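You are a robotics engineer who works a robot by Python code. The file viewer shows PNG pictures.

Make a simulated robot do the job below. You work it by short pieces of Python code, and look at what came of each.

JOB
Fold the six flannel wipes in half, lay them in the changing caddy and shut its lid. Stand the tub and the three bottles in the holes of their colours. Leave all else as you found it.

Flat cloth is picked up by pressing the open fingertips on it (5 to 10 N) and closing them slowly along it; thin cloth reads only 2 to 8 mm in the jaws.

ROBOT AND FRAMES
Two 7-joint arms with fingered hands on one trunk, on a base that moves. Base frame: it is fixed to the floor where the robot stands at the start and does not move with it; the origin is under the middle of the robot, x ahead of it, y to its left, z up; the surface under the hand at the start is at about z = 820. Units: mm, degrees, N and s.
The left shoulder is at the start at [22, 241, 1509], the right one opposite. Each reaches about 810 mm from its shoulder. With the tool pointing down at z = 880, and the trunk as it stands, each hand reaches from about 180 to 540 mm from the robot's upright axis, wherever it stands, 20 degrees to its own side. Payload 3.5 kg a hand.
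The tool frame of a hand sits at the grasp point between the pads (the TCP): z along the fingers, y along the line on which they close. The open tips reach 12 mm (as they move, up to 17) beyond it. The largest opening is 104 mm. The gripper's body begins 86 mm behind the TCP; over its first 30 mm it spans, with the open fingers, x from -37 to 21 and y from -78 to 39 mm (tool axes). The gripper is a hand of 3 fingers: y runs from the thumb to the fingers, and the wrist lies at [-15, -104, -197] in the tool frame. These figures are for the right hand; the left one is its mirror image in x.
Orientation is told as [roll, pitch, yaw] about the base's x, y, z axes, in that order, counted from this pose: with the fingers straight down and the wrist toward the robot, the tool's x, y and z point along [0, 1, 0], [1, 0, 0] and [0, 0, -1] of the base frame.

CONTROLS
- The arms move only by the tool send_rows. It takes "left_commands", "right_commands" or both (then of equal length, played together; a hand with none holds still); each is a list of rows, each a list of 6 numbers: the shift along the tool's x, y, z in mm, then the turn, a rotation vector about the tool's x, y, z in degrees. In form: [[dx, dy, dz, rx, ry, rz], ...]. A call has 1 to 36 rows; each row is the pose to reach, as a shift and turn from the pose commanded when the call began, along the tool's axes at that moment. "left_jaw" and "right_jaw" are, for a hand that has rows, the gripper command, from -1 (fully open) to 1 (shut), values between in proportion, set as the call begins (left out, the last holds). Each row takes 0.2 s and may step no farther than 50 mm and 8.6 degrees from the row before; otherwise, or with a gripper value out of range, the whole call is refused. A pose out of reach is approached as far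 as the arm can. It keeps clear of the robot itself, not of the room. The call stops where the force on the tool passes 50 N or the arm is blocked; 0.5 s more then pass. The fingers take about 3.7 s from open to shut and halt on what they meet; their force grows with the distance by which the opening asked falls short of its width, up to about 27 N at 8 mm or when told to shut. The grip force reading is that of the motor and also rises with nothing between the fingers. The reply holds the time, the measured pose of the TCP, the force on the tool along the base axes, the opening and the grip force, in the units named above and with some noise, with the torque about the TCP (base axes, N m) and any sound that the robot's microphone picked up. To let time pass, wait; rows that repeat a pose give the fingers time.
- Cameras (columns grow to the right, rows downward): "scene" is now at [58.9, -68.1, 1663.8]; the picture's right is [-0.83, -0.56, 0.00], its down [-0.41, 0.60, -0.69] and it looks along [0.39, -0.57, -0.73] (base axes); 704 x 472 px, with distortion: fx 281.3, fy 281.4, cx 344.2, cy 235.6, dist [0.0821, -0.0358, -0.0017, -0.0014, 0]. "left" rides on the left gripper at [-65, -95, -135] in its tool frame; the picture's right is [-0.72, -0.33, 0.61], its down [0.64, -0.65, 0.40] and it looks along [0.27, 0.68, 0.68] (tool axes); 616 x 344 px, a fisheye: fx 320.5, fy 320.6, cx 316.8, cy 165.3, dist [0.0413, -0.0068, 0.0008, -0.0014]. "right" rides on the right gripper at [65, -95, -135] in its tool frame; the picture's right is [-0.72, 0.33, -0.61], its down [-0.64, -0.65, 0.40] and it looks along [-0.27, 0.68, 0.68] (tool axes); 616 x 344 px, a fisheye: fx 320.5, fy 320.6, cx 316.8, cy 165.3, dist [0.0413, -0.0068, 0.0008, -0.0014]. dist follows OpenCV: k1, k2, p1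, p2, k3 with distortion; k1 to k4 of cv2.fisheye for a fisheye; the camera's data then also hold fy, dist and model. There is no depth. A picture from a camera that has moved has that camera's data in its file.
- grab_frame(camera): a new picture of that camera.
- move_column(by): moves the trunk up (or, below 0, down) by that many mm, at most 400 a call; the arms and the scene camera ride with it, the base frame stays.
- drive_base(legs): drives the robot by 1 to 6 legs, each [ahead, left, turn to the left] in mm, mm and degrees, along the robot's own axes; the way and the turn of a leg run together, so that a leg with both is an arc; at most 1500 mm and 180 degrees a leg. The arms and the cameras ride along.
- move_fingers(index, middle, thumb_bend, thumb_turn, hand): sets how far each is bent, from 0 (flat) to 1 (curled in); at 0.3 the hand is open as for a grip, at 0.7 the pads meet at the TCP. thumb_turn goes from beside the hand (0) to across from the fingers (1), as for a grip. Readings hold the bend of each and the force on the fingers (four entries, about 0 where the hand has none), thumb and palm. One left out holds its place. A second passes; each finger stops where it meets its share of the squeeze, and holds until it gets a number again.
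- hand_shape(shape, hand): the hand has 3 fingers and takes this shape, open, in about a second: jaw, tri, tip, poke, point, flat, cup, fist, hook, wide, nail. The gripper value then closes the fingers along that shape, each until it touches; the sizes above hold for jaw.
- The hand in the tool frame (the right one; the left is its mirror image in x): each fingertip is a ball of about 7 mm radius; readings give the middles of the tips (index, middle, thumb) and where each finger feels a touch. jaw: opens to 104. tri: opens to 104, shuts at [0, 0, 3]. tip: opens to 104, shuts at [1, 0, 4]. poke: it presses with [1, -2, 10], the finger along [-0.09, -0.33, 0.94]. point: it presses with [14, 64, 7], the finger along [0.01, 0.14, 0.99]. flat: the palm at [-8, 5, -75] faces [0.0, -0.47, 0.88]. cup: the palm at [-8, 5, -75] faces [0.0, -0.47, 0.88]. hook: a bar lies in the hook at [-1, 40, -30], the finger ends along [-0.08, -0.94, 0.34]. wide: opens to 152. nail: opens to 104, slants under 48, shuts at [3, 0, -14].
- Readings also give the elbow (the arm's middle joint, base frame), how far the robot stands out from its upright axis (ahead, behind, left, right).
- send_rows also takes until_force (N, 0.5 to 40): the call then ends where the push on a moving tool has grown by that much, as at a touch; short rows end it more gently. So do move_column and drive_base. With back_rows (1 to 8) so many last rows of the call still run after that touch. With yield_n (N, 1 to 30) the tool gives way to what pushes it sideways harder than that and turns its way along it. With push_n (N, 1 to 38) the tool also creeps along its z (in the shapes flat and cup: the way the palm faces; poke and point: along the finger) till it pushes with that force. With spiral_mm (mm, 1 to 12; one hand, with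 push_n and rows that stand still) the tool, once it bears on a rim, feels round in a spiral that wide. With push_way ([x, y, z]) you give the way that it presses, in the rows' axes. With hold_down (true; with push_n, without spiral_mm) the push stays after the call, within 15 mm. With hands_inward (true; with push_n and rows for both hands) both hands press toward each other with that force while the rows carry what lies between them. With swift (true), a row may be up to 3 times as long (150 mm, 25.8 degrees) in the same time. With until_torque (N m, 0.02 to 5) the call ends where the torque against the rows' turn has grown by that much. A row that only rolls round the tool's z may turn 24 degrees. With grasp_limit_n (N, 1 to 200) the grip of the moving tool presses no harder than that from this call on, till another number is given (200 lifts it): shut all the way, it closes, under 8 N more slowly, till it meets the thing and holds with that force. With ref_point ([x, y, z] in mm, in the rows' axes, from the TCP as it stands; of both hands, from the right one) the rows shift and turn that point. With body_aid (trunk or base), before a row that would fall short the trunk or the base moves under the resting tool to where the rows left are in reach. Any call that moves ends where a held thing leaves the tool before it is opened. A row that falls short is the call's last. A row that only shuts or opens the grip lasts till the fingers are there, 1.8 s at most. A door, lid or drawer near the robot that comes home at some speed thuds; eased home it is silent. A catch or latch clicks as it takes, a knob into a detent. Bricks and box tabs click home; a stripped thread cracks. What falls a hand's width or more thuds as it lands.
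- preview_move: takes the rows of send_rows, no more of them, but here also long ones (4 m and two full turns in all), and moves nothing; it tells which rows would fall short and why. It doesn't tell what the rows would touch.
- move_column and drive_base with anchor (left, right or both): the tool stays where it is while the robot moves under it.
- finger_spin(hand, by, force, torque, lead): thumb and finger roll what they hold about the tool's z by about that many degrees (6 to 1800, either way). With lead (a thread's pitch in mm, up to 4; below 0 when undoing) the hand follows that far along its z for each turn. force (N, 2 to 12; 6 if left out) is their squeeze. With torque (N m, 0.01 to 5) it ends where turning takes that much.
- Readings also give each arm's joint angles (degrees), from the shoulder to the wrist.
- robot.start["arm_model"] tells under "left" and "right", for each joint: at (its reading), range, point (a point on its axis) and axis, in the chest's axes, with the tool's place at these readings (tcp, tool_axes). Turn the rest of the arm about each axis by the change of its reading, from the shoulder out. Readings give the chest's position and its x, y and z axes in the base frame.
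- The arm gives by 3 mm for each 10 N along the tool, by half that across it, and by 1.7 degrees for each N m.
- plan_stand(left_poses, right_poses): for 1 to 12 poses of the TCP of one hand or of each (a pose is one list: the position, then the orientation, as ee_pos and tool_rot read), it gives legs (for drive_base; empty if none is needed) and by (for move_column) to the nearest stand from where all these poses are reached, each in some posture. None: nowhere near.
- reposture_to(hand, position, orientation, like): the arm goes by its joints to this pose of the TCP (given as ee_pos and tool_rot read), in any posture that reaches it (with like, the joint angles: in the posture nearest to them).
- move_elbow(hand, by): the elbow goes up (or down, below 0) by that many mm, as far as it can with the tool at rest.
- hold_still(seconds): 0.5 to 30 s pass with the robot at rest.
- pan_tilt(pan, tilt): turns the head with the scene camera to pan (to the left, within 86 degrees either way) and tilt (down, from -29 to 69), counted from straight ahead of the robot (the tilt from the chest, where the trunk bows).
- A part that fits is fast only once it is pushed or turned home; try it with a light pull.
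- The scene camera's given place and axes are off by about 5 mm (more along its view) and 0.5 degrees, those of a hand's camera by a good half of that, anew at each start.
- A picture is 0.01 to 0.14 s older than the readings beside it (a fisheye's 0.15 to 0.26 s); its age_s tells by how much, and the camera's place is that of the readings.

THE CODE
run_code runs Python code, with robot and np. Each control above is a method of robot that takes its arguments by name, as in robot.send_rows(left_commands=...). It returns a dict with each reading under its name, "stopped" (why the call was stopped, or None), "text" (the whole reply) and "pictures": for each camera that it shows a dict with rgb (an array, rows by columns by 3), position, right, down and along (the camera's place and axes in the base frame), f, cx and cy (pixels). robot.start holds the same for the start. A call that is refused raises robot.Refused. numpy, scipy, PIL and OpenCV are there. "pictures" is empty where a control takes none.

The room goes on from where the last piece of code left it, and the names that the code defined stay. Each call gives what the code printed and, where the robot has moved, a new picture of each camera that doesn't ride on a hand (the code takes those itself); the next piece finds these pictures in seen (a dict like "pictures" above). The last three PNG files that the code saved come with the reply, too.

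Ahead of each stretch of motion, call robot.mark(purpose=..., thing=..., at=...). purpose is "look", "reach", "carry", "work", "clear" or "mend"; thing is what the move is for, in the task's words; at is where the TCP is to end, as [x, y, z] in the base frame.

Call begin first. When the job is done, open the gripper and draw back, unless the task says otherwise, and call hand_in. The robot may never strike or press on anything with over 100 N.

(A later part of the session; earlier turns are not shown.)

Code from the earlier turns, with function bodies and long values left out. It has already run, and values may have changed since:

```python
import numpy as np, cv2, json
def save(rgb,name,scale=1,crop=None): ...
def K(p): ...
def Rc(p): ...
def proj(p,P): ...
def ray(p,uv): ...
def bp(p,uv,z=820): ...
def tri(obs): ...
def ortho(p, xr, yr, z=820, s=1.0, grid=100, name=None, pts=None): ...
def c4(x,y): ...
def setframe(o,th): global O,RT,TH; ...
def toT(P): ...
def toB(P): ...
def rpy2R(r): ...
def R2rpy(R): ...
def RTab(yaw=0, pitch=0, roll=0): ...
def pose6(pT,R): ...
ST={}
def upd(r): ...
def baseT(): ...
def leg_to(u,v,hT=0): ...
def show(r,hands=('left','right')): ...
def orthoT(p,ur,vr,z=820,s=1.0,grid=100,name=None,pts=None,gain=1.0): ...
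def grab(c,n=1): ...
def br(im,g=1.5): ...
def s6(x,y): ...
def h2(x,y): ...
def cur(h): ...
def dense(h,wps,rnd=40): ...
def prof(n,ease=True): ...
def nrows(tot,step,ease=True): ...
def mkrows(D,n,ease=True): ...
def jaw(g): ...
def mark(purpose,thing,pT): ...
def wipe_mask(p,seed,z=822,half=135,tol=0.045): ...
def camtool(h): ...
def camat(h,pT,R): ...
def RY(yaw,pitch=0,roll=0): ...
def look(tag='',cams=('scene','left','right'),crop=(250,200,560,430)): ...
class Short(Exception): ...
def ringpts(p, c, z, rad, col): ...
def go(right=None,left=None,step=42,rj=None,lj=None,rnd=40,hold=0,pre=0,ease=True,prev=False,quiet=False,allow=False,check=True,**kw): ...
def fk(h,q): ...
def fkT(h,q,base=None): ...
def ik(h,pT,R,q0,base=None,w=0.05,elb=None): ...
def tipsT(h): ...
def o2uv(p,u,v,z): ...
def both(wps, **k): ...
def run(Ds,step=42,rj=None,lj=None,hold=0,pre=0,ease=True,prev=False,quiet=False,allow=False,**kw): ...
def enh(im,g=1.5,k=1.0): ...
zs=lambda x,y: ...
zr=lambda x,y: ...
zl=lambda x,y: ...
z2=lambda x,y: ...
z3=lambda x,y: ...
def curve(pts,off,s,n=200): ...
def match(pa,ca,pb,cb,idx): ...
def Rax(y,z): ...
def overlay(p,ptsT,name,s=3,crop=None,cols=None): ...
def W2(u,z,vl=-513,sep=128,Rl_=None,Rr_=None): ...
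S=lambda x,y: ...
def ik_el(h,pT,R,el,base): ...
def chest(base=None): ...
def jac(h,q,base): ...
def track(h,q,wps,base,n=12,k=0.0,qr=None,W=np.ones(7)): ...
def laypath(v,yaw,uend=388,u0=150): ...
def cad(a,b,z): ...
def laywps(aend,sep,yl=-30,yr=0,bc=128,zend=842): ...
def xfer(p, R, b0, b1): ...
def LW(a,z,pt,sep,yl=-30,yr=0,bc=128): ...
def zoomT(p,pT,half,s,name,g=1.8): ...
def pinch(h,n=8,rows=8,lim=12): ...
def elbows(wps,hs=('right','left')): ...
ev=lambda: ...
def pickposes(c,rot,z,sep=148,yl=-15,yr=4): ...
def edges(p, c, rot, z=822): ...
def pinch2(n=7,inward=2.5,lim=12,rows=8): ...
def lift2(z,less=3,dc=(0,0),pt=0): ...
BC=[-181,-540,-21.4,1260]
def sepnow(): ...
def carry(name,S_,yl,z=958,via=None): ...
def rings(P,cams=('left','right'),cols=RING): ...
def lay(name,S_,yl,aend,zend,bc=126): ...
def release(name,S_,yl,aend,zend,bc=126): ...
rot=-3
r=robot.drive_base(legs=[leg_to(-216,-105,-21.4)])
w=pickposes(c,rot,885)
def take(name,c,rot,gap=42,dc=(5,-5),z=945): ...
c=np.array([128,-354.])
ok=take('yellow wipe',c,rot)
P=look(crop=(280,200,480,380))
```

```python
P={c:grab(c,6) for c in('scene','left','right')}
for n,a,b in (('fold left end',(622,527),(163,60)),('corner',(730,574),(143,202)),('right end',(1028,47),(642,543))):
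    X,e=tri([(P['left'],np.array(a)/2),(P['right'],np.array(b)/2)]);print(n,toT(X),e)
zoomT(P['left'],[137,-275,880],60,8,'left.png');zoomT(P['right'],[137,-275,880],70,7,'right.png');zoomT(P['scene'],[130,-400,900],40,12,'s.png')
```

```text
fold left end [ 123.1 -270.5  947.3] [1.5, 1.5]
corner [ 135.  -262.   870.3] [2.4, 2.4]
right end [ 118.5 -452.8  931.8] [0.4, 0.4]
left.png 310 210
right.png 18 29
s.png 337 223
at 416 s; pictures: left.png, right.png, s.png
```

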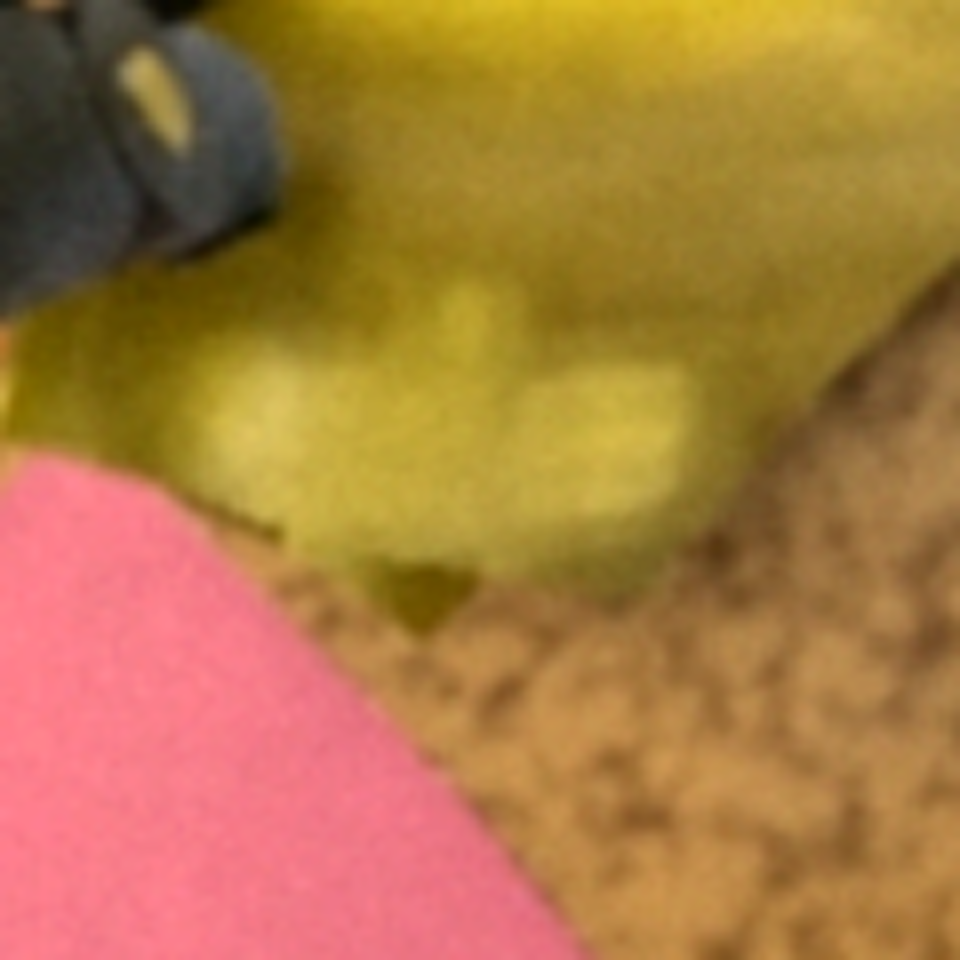

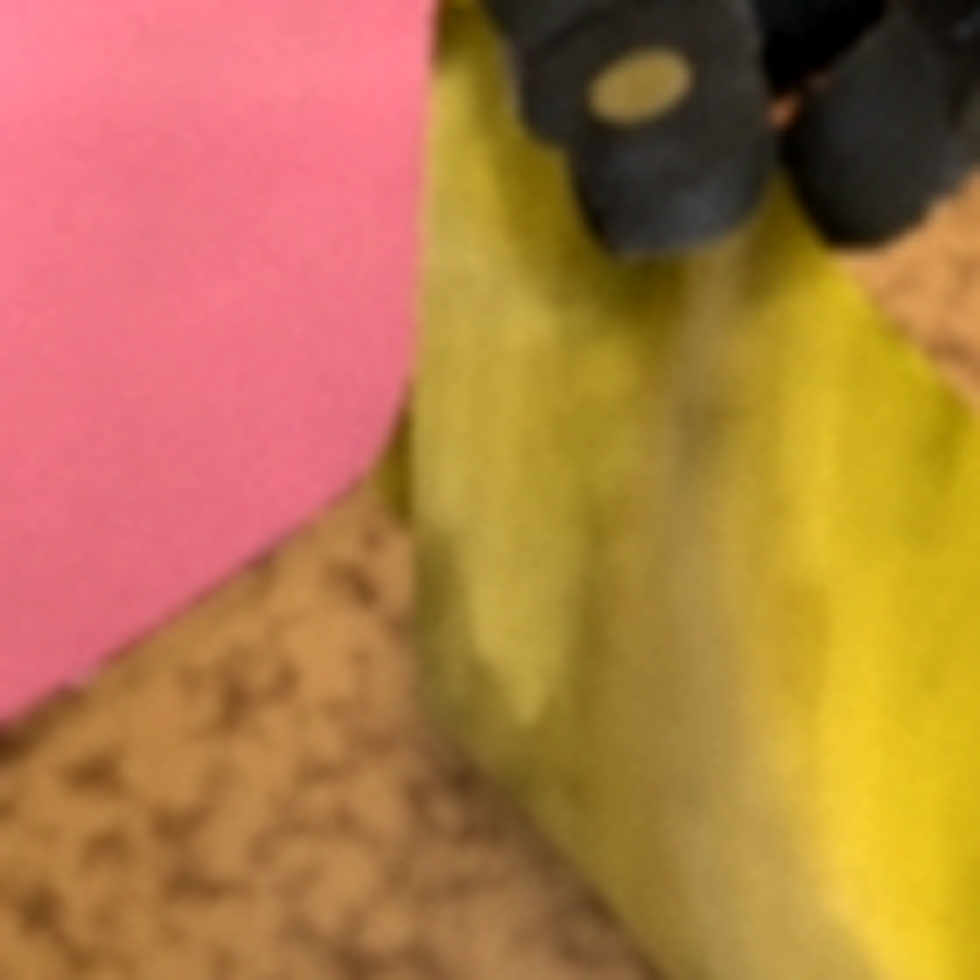

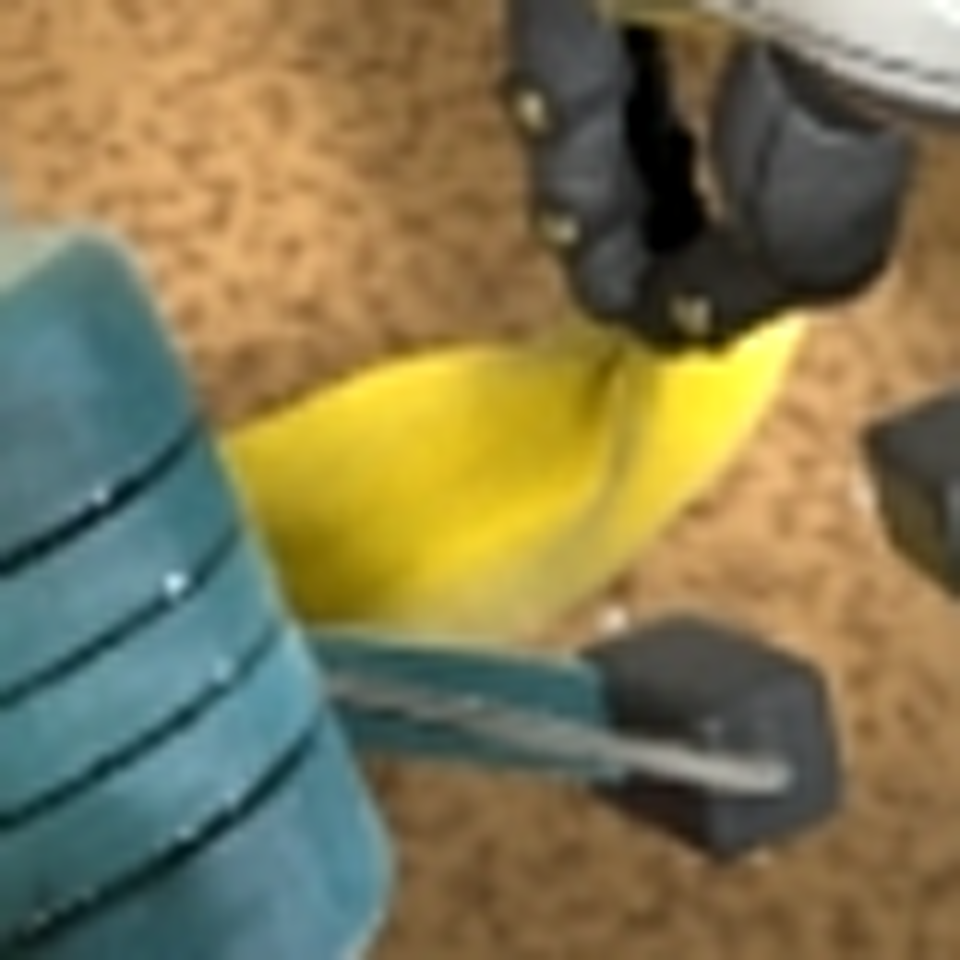

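```python
S_=140.5
carry('yellow wipe',S_,-22,z=962)
P=look(crop=(280,200,480,380));print(ST['left_fingertips'],ST['right_fingertips'])
```

```text
t 417.3 stopped None base [-215.8 -111.9  -22.2] chest z 1261.7 out [480.0, 240.0, 300.0, 460.0]
  left T [ 125.7 -336.9  961.8] rpyT [  0.1 -13.4 -22.7] F [ 0.4 -0.3  0.3] gap 2.0 grip 12.2 elbowT [ 106.5  -22.  1051. ]
  right T [ 112.5 -477.2  962. ] rpyT [ -0.  -13.3  -1. ] F [ 0.4 -0.2 -0.8] gap 0.0 grip 12.1 elbowT [-283.  -508.7 1001. ]
t 418.4 stopped None base [-215.8 -111.9  -22.2] chest z 1261.7 out [480.0, 240.0, 300.0, 340.0]
  right T [ 112.5 -477.1  961.9] rpyT [  0.1 -13.4  -1. ] F [ 0.4  0.  -0.8] gap 0.0 grip 12.0 elbowT [-244.5 -408.4  962. ]
elbow at the caddy [-205.5 -836.8  962. ] [6.3, 8.2, 5.1, 130.9, 25.6, -83.8, -13.9]
[[-6.4, 11.8, 2.5], [11.1, 8.3, 3.6], [0.1, -1.2, 1.8]] [[5.3, -0.2, 2.1], [-9.9, 0.6, 3.6], [1.4, -9.5, 2.0]]
at 418 s; pictures: scene, s.png, left.png, right.png
```

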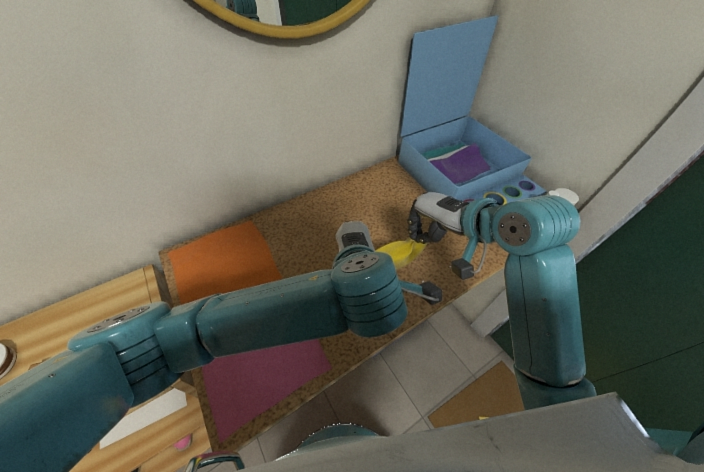

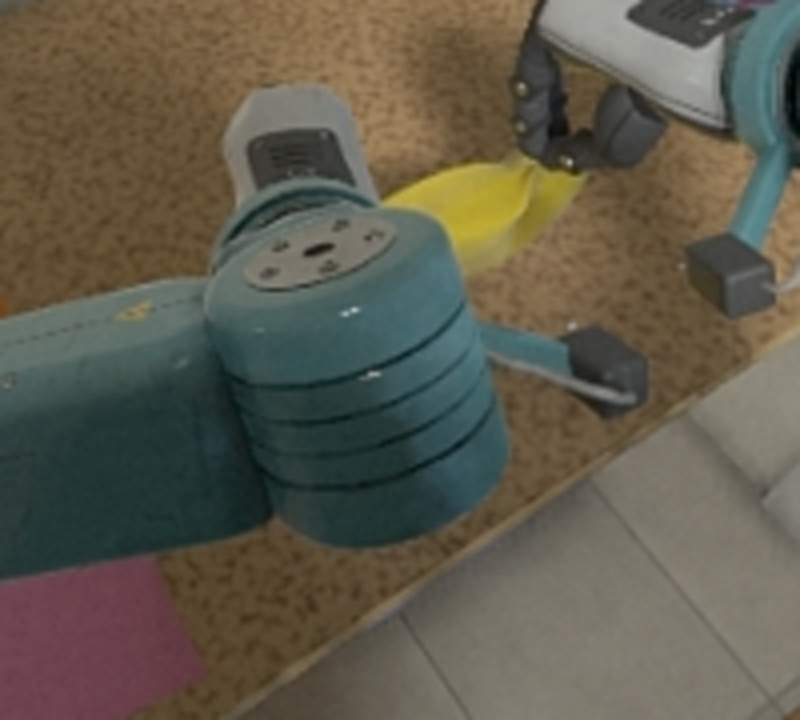

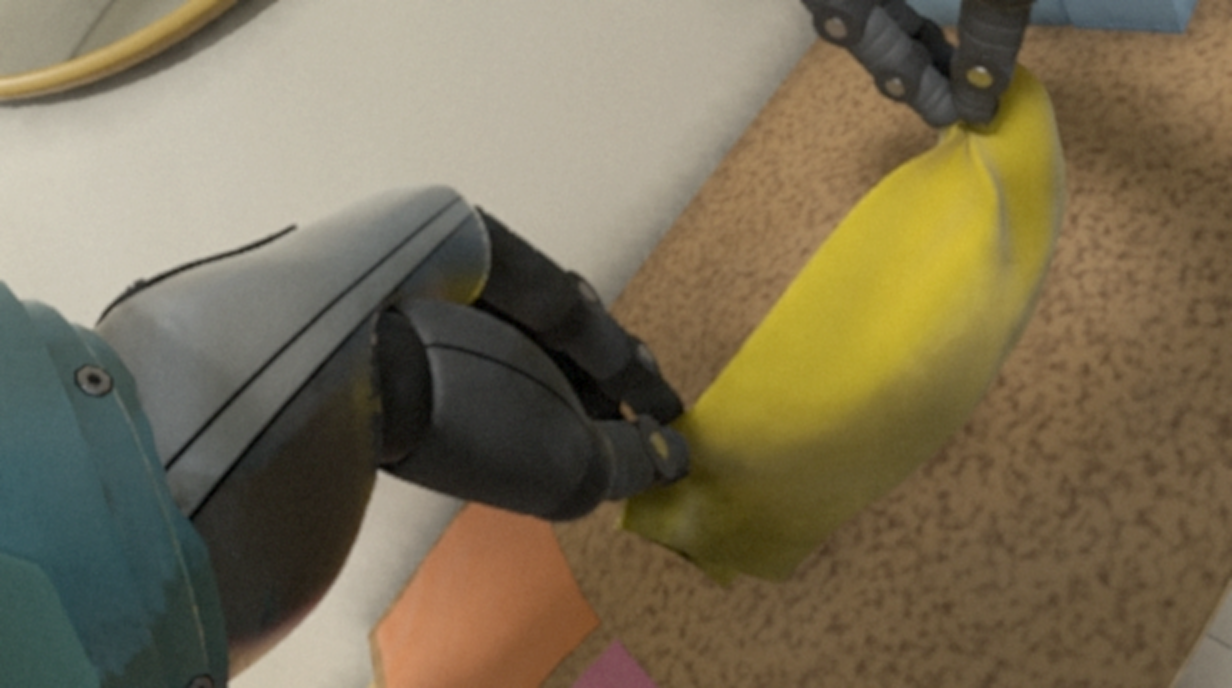

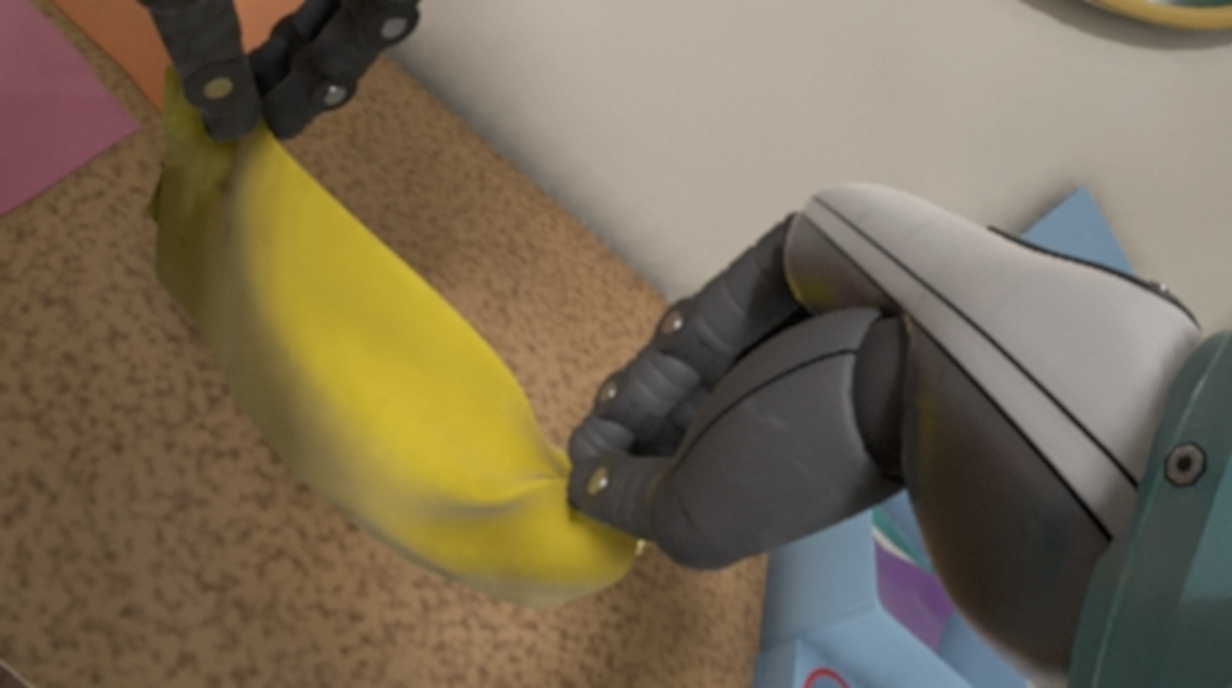

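```python
P={c:grab(c,6) for c in('scene','left','right')}
for n,a,b in (('fold left end',(622,527),(172,68)),('far corner',(727,584),(148,212)),('near-left corner',(780,580),(160,275)),('near-right',(1060,222),(548,605))):
    X,e=tri([(P['left'],np.array(a)/2),(P['right'],np.array(b)/2)]);print(n,toT(X),e)
save(br(P['left']['rgb'],1.5),'left.png',4,(290,10,570,320));save(br(P['right']['rgb'],1.5),'right.png',4,(50,10,350,320))
```

```text
fold left end [ 118.3 -316.   960.1] [0.9, 0.9]
far corner [ 140.4 -309.6  883. ] [1.8, 1.8]
near-left corner [ 146.9 -319.3  849.6] [1.6, 1.6]
near-right [ 175.  -571.1  776.8] [3.4, 3.4]
at 418 s; pictures: left.png, right.png
```

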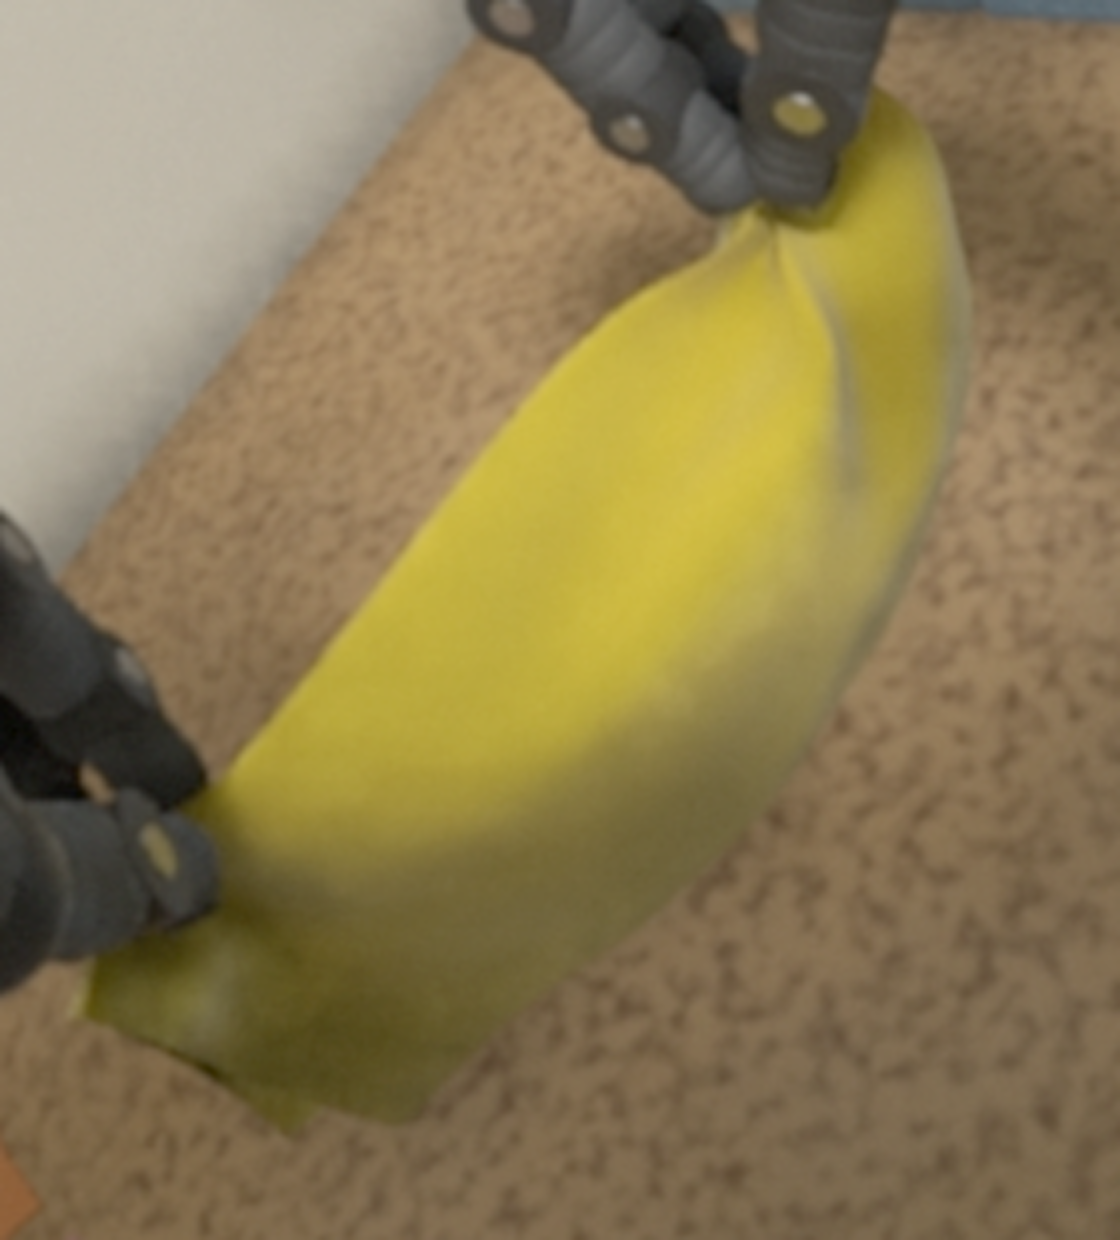

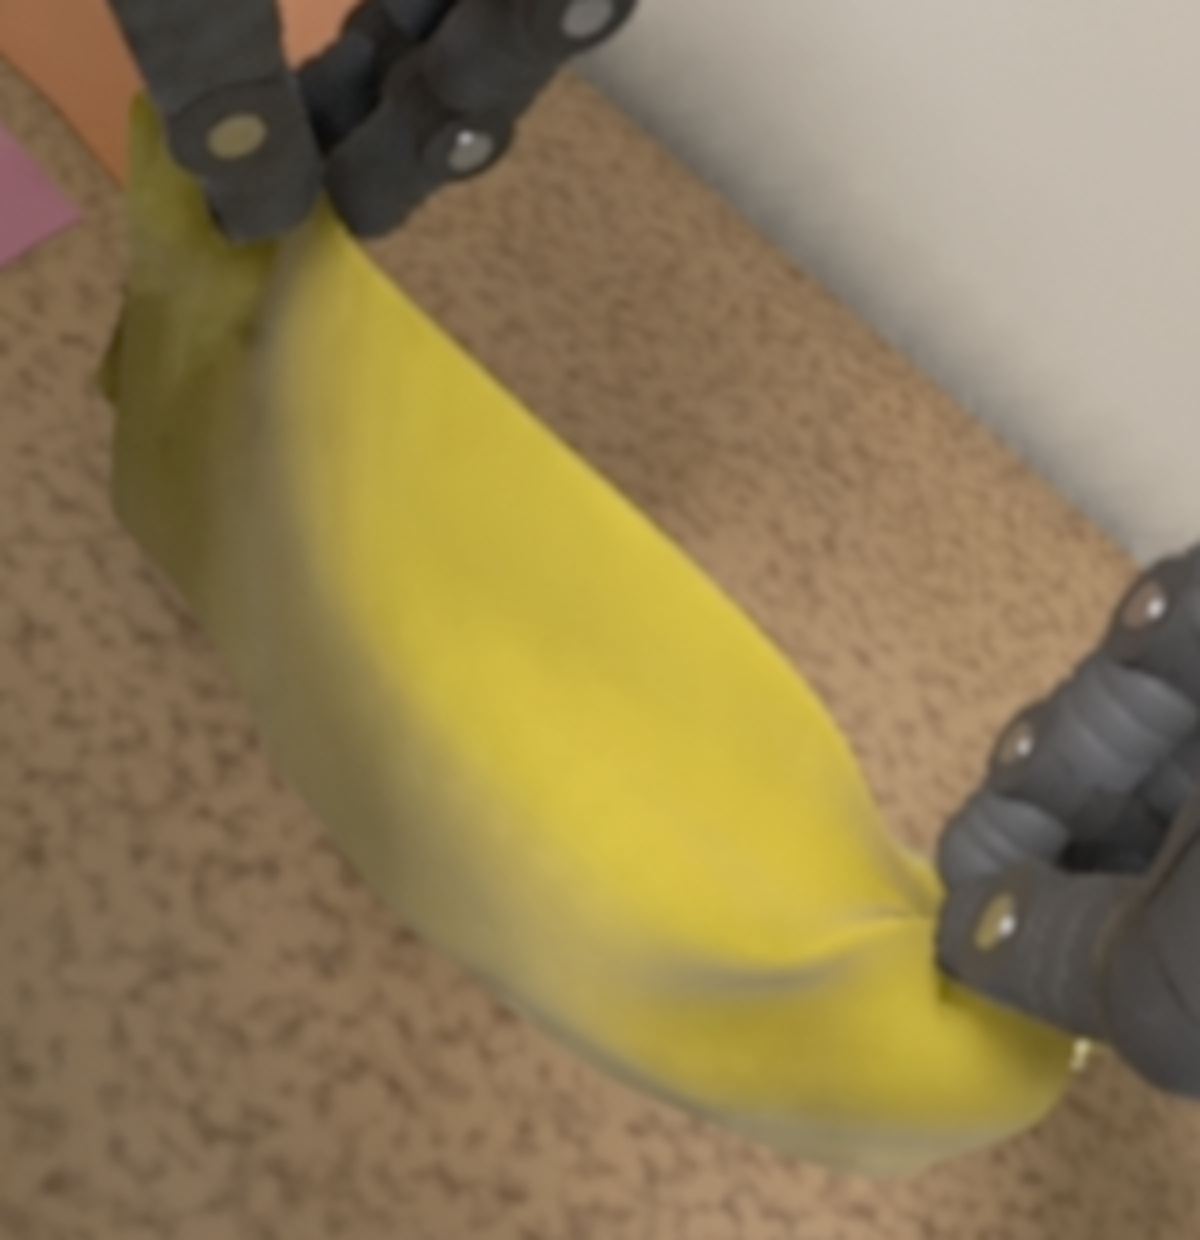

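```python
for z in (875,860,845):
    X=bp(P['right'],(272.5,303.8),z)[0];print(z,toT(X),((proj(P['left'],X)[0]-[290,10])*4).round())
S_=140.5
b0=list(baseT())+[1260];w=LW(128,1030,-13,S_,-22,0,bc=126)
pl,Rl=xfer(w[0],w[1],b0,BC);pr,Rr=xfer(w[2],w[3],b0,BC)
mark('carry','yellow wipe',w[2])
both([(pl,Rl,pr,Rr)],step=26)
r=robot.move_elbow(hand='right',by=-250);show(r,['right'])
el=xfer(toT(ST['right_elbow']),np.eye(3),BC,b0)[0];print('elbow at the caddy',el,ST['right_joint angles']);assert el[1]>-900
assert min(ST['left_grip_force'],ST['right_grip_force'])>9
r=robot.drive_base(legs=[leg_to(*BC[:3])]);show(r)
P=look(crop=(230,100,470,310))
```

```text
875 [ 114.1 -517.3  875. ] [979. 322.]
860 [ 123.6 -525.5  860. ] [972. 337.]
845 [ 133.1 -533.7  845. ] [966. 351.]
t 420.8 stopped None base [-215.8 -112.   -22.2] chest z 1260.5 out [640.0, 240.0, 310.0, 370.0]
  left T [ 290.7 -352.6 1030.2] rpyT [  0.2 -12.7 -23.2] F [-0.9 -0.2  0.5] gap 2.0 grip 11.9 elbowT [ 162.3  -15.9 1112. ]
  right T [ 278.9 -492.1 1029.8] rpyT [  0.  -12.9  -0.9] F [-0.1 -0.1 -0.2] gap 0.0 grip 12.3 elbowT [ -97.8 -488.  1041. ]
t 421.6 stopped None base [-215.9 -112.   -22.2] chest z 1260.8 out [640.0, 240.0, 310.0, 340.0]
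  right T [ 278.5 -492.8 1029. ] rpyT [  0.  -12.9  -0.9] F [ 0.1 -0.3 -0.6] gap 0.0 grip 11.3 elbowT [ -91.5 -468.2 1035. ]
elbow at the caddy [ -51.6 -894.5 1035. ] [41.2, 9.2, -10.1, 97.8, 22.7, -81.6, -4.7]
t 424.1 stopped None base [-187.1 -539.4  -22. ] chest z 1260.8 out [640.0, 240.0, 300.0, 340.0]
  left T [ 323.  -778.2 1029.5] rpyT [  0.3 -12.7 -22.9] F [-0.3 -0.9 -0.2] gap 2.0 grip 12.4 elbowT [ 192.7 -441.5 1112. ]
  right T [ 311.6 -917.9 1028.8] rpyT [  0.1 -12.9  -0.6] F [-0.  -0.3 -0.5] gap 0.0 grip 11.9 elbowT [ -58.6 -895.  1035. ]
at 425 s; pictures: scene, s.png, left.png, right.png
```

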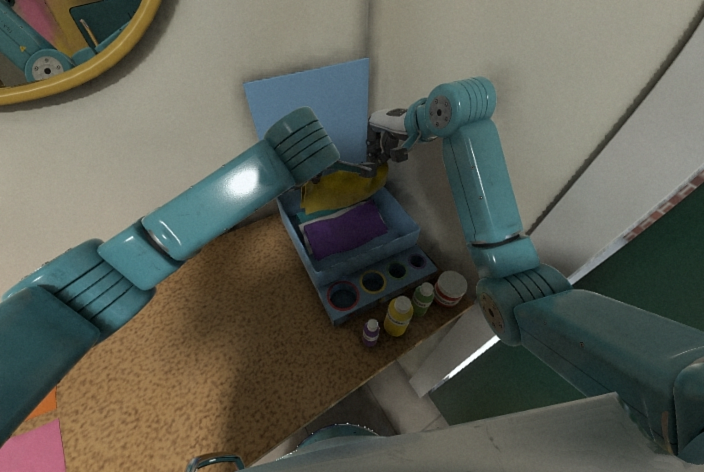

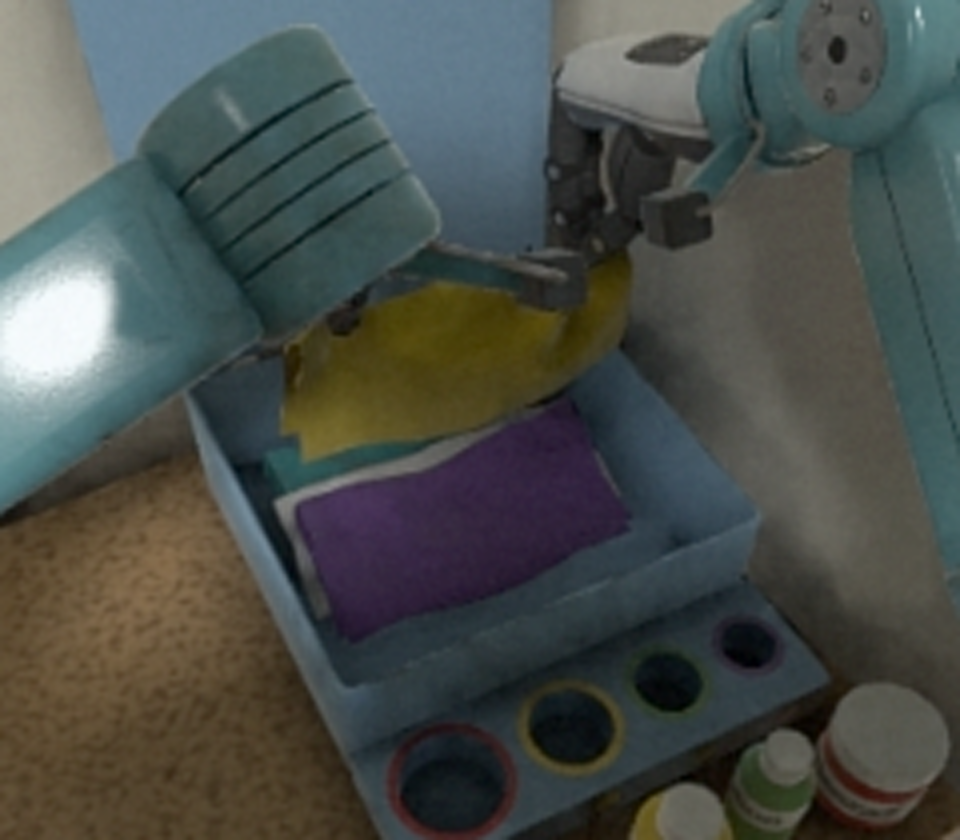

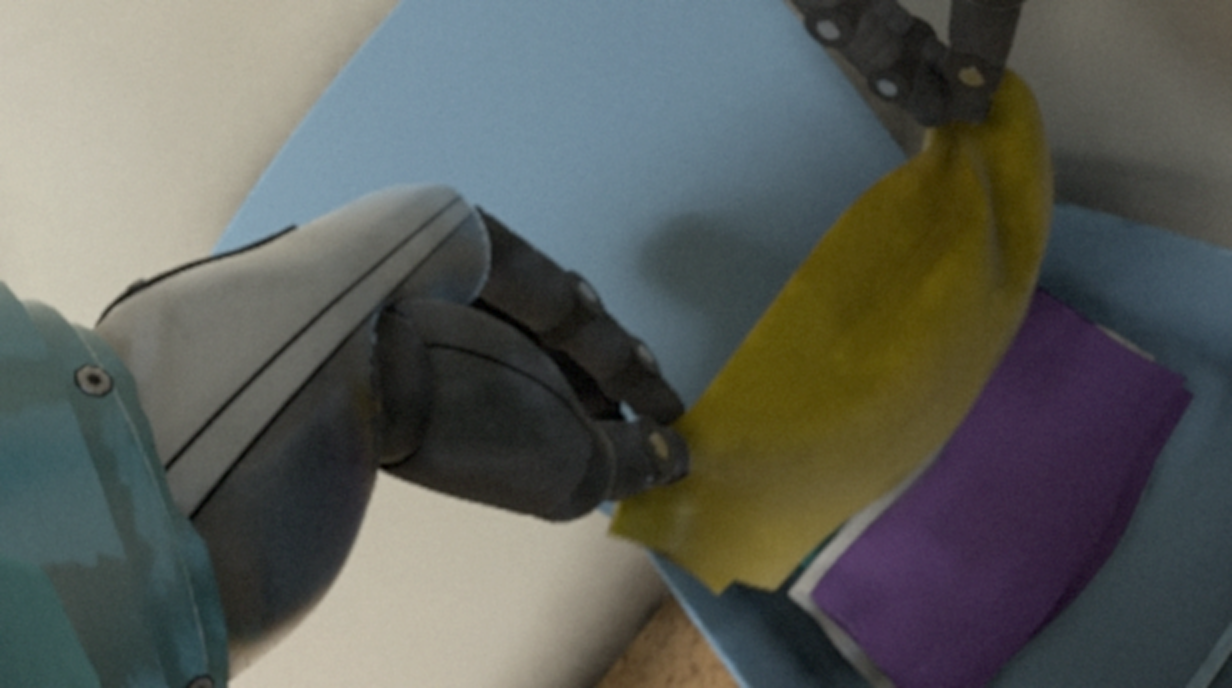

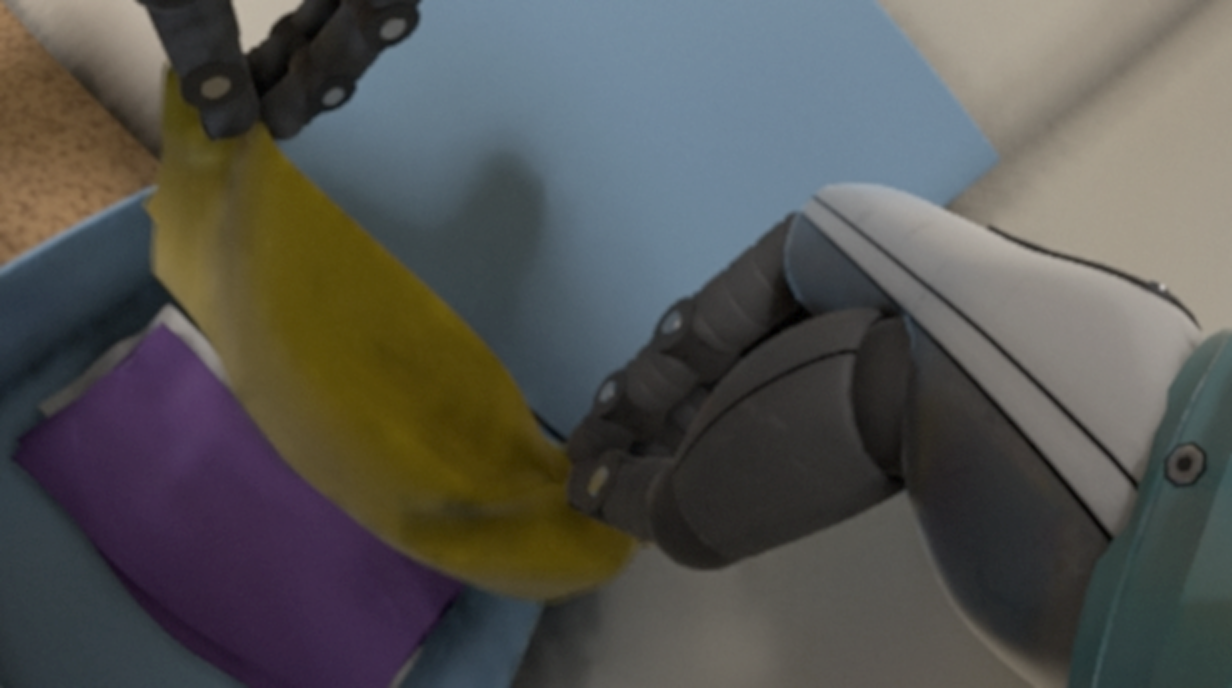

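```python
S=lambda x,y:((x+.5)/4-.5+230,(y+.5)/4-.5+100);H=lambda x,y:((x+.5)/2-.5,(y+.5)/2-.5)
for n,s_,a,b in (('near-left',(303,460),(775,590),(153,272)),('far-left',(282,433),(718,593),(144,207)),('fold end',(285,345),(612,530),(168,65))):
    X,e=tri([(P['scene'],S(*s_)),(P['left'],H(*a)),(P['right'],H(*b))]);X2,e2=tri([(P['left'],H(*a)),(P['right'],H(*b))]);print(n,toT(X),e,toT(X2))
for n,a,b in (('purple far-left',(812,597),(162,324)),('purple near-left',(0,0),(20,440)),('white far-left',(788,592),(166,304))):
    if a[0]: X,e=tri([(P['left'],H(*a)),(P['right'],H(*b))]);print(n,toT(X),e)
X,e=tri([(P['scene'],S(297,505)),(P['left'],H(812,597)),(P['right'],H(162,324))]);print(toT(X),e)
X,e=tri([(P['scene'],S(570,400)),(P['left'],H(1040,290))]);print('purple far-right',toT(X),e)
save(br(grab('scene',5)['rgb'],1.6),'s.png',10,(290,150,400,235))
```

```text
near-left [ 347.4 -752.4  914.9] [5.0, 1.2, 4.7] [ 351.4 -750.3  904.9]
far-left [ 345.1 -741.5  945.8] [4.7, 1.0, 4.9] [ 347.7 -739.5  938.9]
fold end [ 330.2 -746.4 1019.9] [4.6, 1.8, 4.9] [ 320.9 -750.5 1024.9]
purple far-left [ 371.9 -751.2  845.6] [2.0, 2.0]
white far-left [ 379.  -746.4  853.5] [3.4, 3.4]
[ 369.9 -752.1  852.7] [4.4, 0.4, 4.3]
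purple far-right [ 328.2 -928.1  895. ] [0.3, 0.3]
at 425 s; pictures: s.png
```

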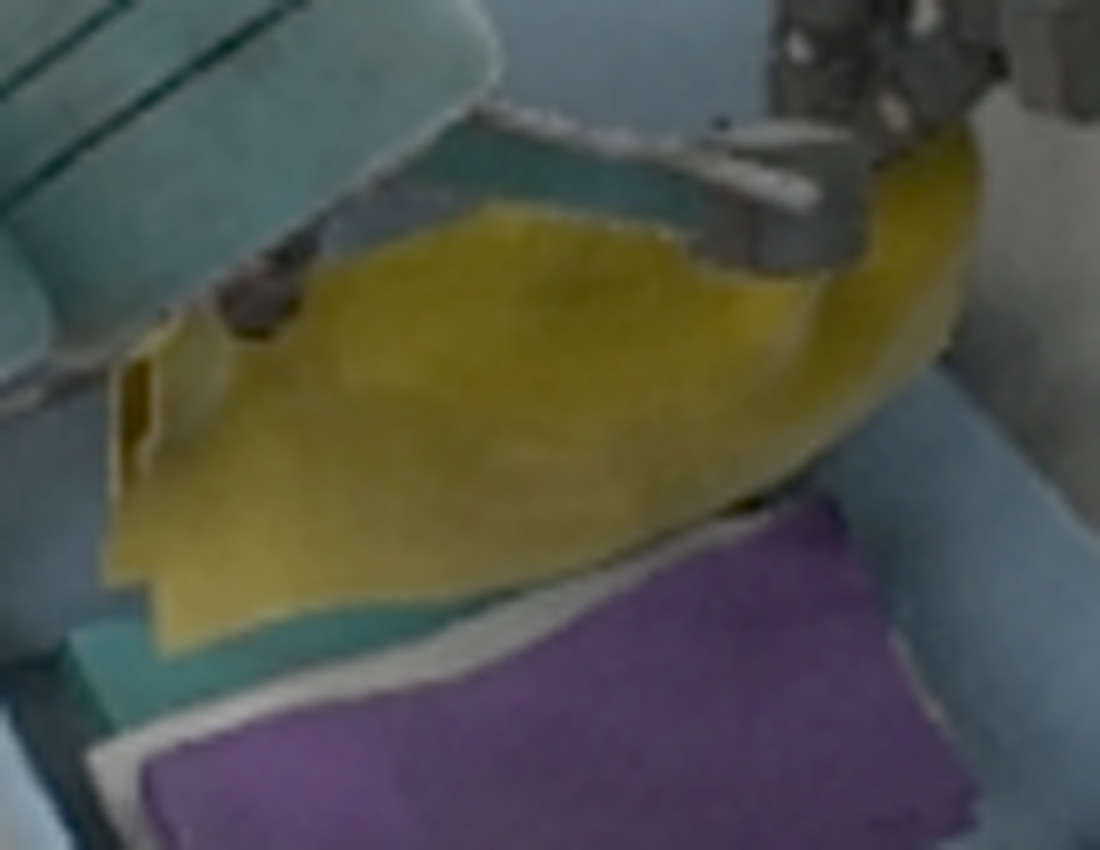

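```python
X,e=tri([(P['scene'],(384.3,185.3)),(P['right'],H(545,600))]);print('near-right',toT(X),e,cad(135,255,906))
print(cad(128,126-70,0),cad(128,126+70,0))
w=[LW(122,975,-13,S_,-22,0,bc=122),LW(121,936,-13,S_,-22,0,bc=122),LW(100,918,-13,S_,-22,0,bc=122),LW(80,895,-12,S_,-22,0,bc=122),LW(68,868,-10,S_,-22,0,bc=122)]
elbows(w,('right',))
```

```text
near-right [ 327.5 -963.1  926.2] [1.5, 1.5] [ 321.  -972.4  906. ]
[ 328.9 -773.4    0. ] [ 318.4 -913.     0. ]
right [ 36.   9. -11.  95.  22. -73.  -7.] [ -79. -883. 1015.]
right [ 32.   8. -12.  92.  21. -67.  -8.] [ -92. -877. 1005.]
right [ 27.  10. -11.  95.  22. -66.  -9.] [-115. -875.  993.]
right [ 23.  11. -11.  97.  22. -64.  -9.] [-136. -872.  985.]
right [ 21.  11. -11.  96.  22. -62. -10.] [-146. -869.  980.]
at 425 s; pictures: none, as the robot has not moved
```

```python
mark('carry','yellow wipe',cad(68,191,868))
both([LW(121,985,-13,S_,-22,0,bc=121),LW(121,938,-13,S_,-22,0,bc=121)],step=20)
P=look(crop=(270,130,430,270));save(br(grab('scene',5)['rgb'],1.6),'s.png',9,(285,170,405,265))
```

```text
t 427.0 stopped None base [-187.1 -539.4  -22. ] chest z 1260.4 out [640.0, 240.0, 310.0, 360.0]
  left T [ 322.3 -766.6  938.5] rpyT [  0.1 -13.2 -21.8] F [ 0.  -0.1  0.6] gap 2.0 grip 12.2 elbowT [ 171.8 -421.9 1072. ]
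  right T [ 311.4 -907.1  938.2] rpyT [ -0.2 -12.8  -0.1] F [-0.1 -0.4 -0.1] gap 0.0 grip 12.1 elbowT [ -95.9 -896.3 1011. ]
at 427 s; pictures: scene, left.png, right.png, s.png
```

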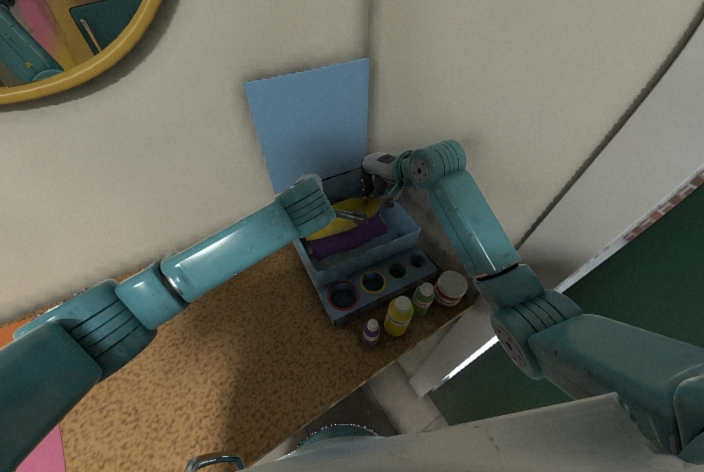

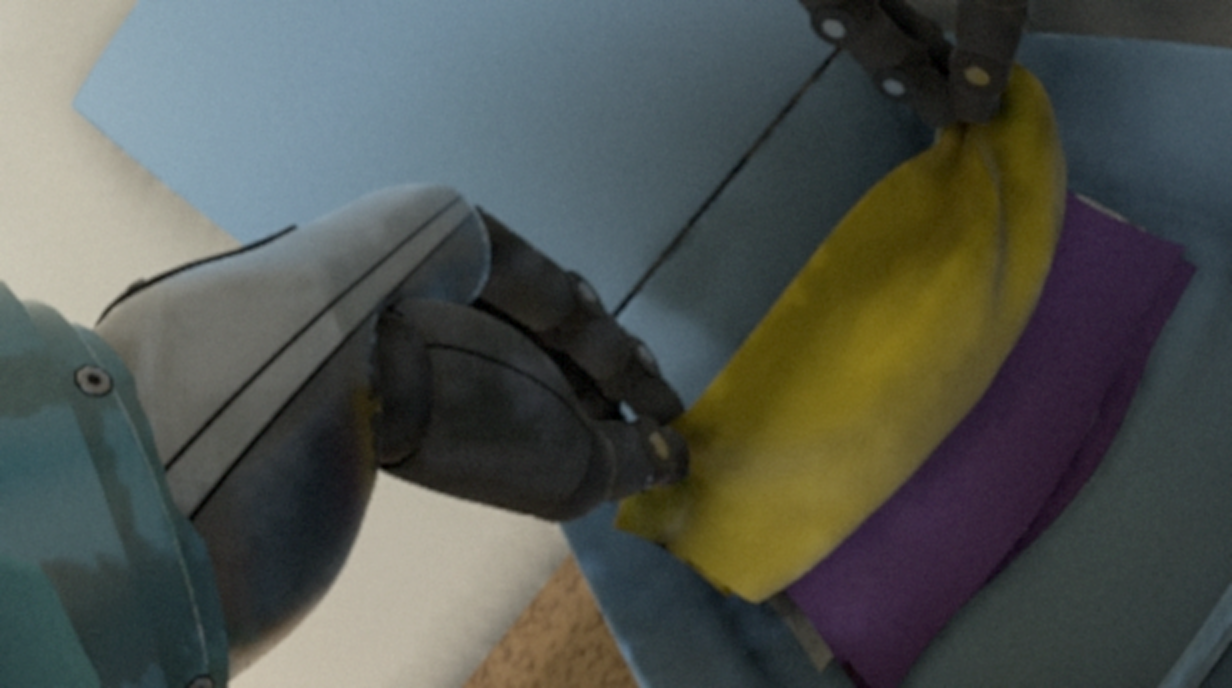

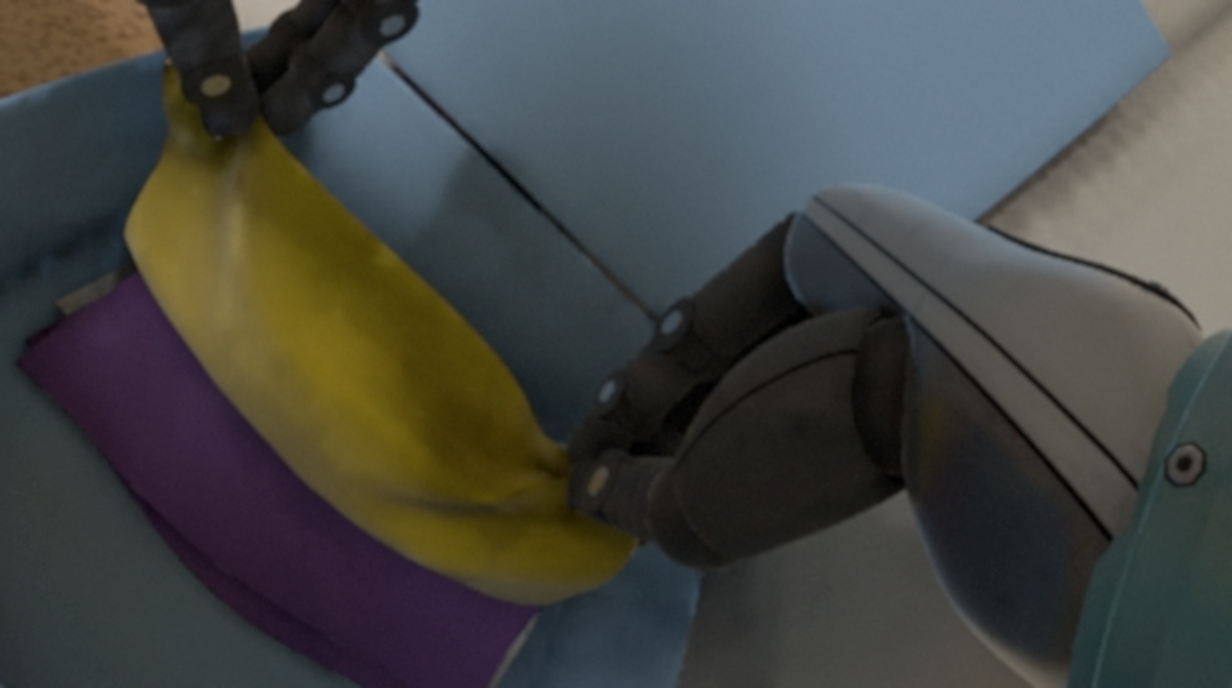

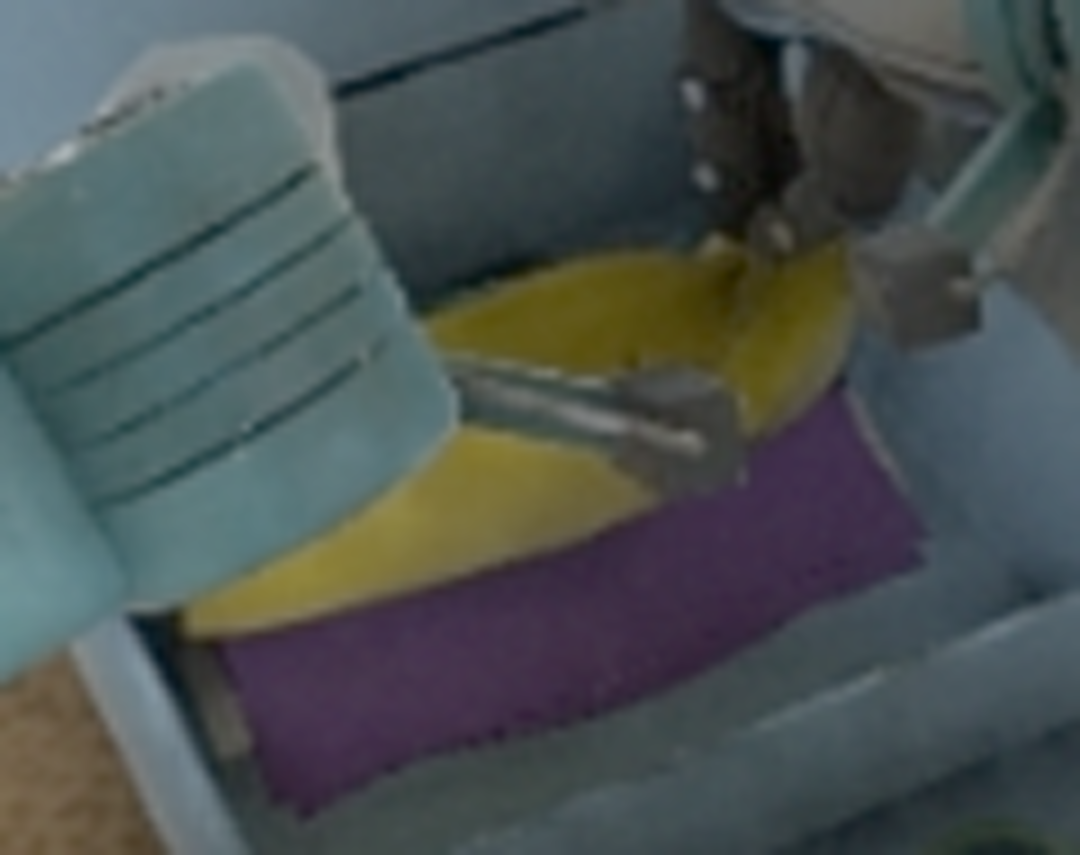

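```python
both([LW(108,924,-13,S_,-22,0,bc=121),LW(88,903,-13,S_,-22,0,bc=121)],step=14)
assert ev()>-925
both([LW(76,885,-12,S_,-22,0,bc=121),LW(69,866,-10,S_,-22,0,bc=121)],step=14)
P=look(crop=(270,130,430,270));save(br(grab('scene',5)['rgb'],1.6),'s.png',9,(285,180,415,285))
```

```text
t 428.9 stopped None base [-187.1 -539.4  -22. ] chest z 1261.4 out [610.0, 240.0, 300.0, 380.0]
  left T [ 289.3 -764.9  902.2] rpyT [ -0.2 -12.7 -22.2] F [-0.4 -0.7  0.6] gap 2.0 grip 11.8 elbowT [ 156.4 -416.2 1054. ]
  right T [ 279.3 -905.   903. ] rpyT [  0.3 -13.1   0.3] F [-0.2 -0.2  0. ] gap 0.0 grip 12.0 elbowT [-134.5 -893.8  994. ]
t 430.4 stopped None base [-187.1 -539.4  -22. ] chest z 1261.4 out [590.0, 240.0, 300.0, 380.0]
  left T [ 270.7 -764.3  866.2] rpyT [  0.2 -10.1 -21.8] F [-0.3  0.   0.7] gap 2.0 grip 12.4 elbowT [ 141.8 -419.8 1041. ]
  right T [ 260.3 -904.3  866.1] rpyT [ -0.2 -10.4  -0.1] F [ 0.   0.  -0.1] gap 0.0 grip 12.6 elbowT [-151.5 -889.7  988. ]
at 430 s; pictures: scene, left.png, right.png, s.png
```

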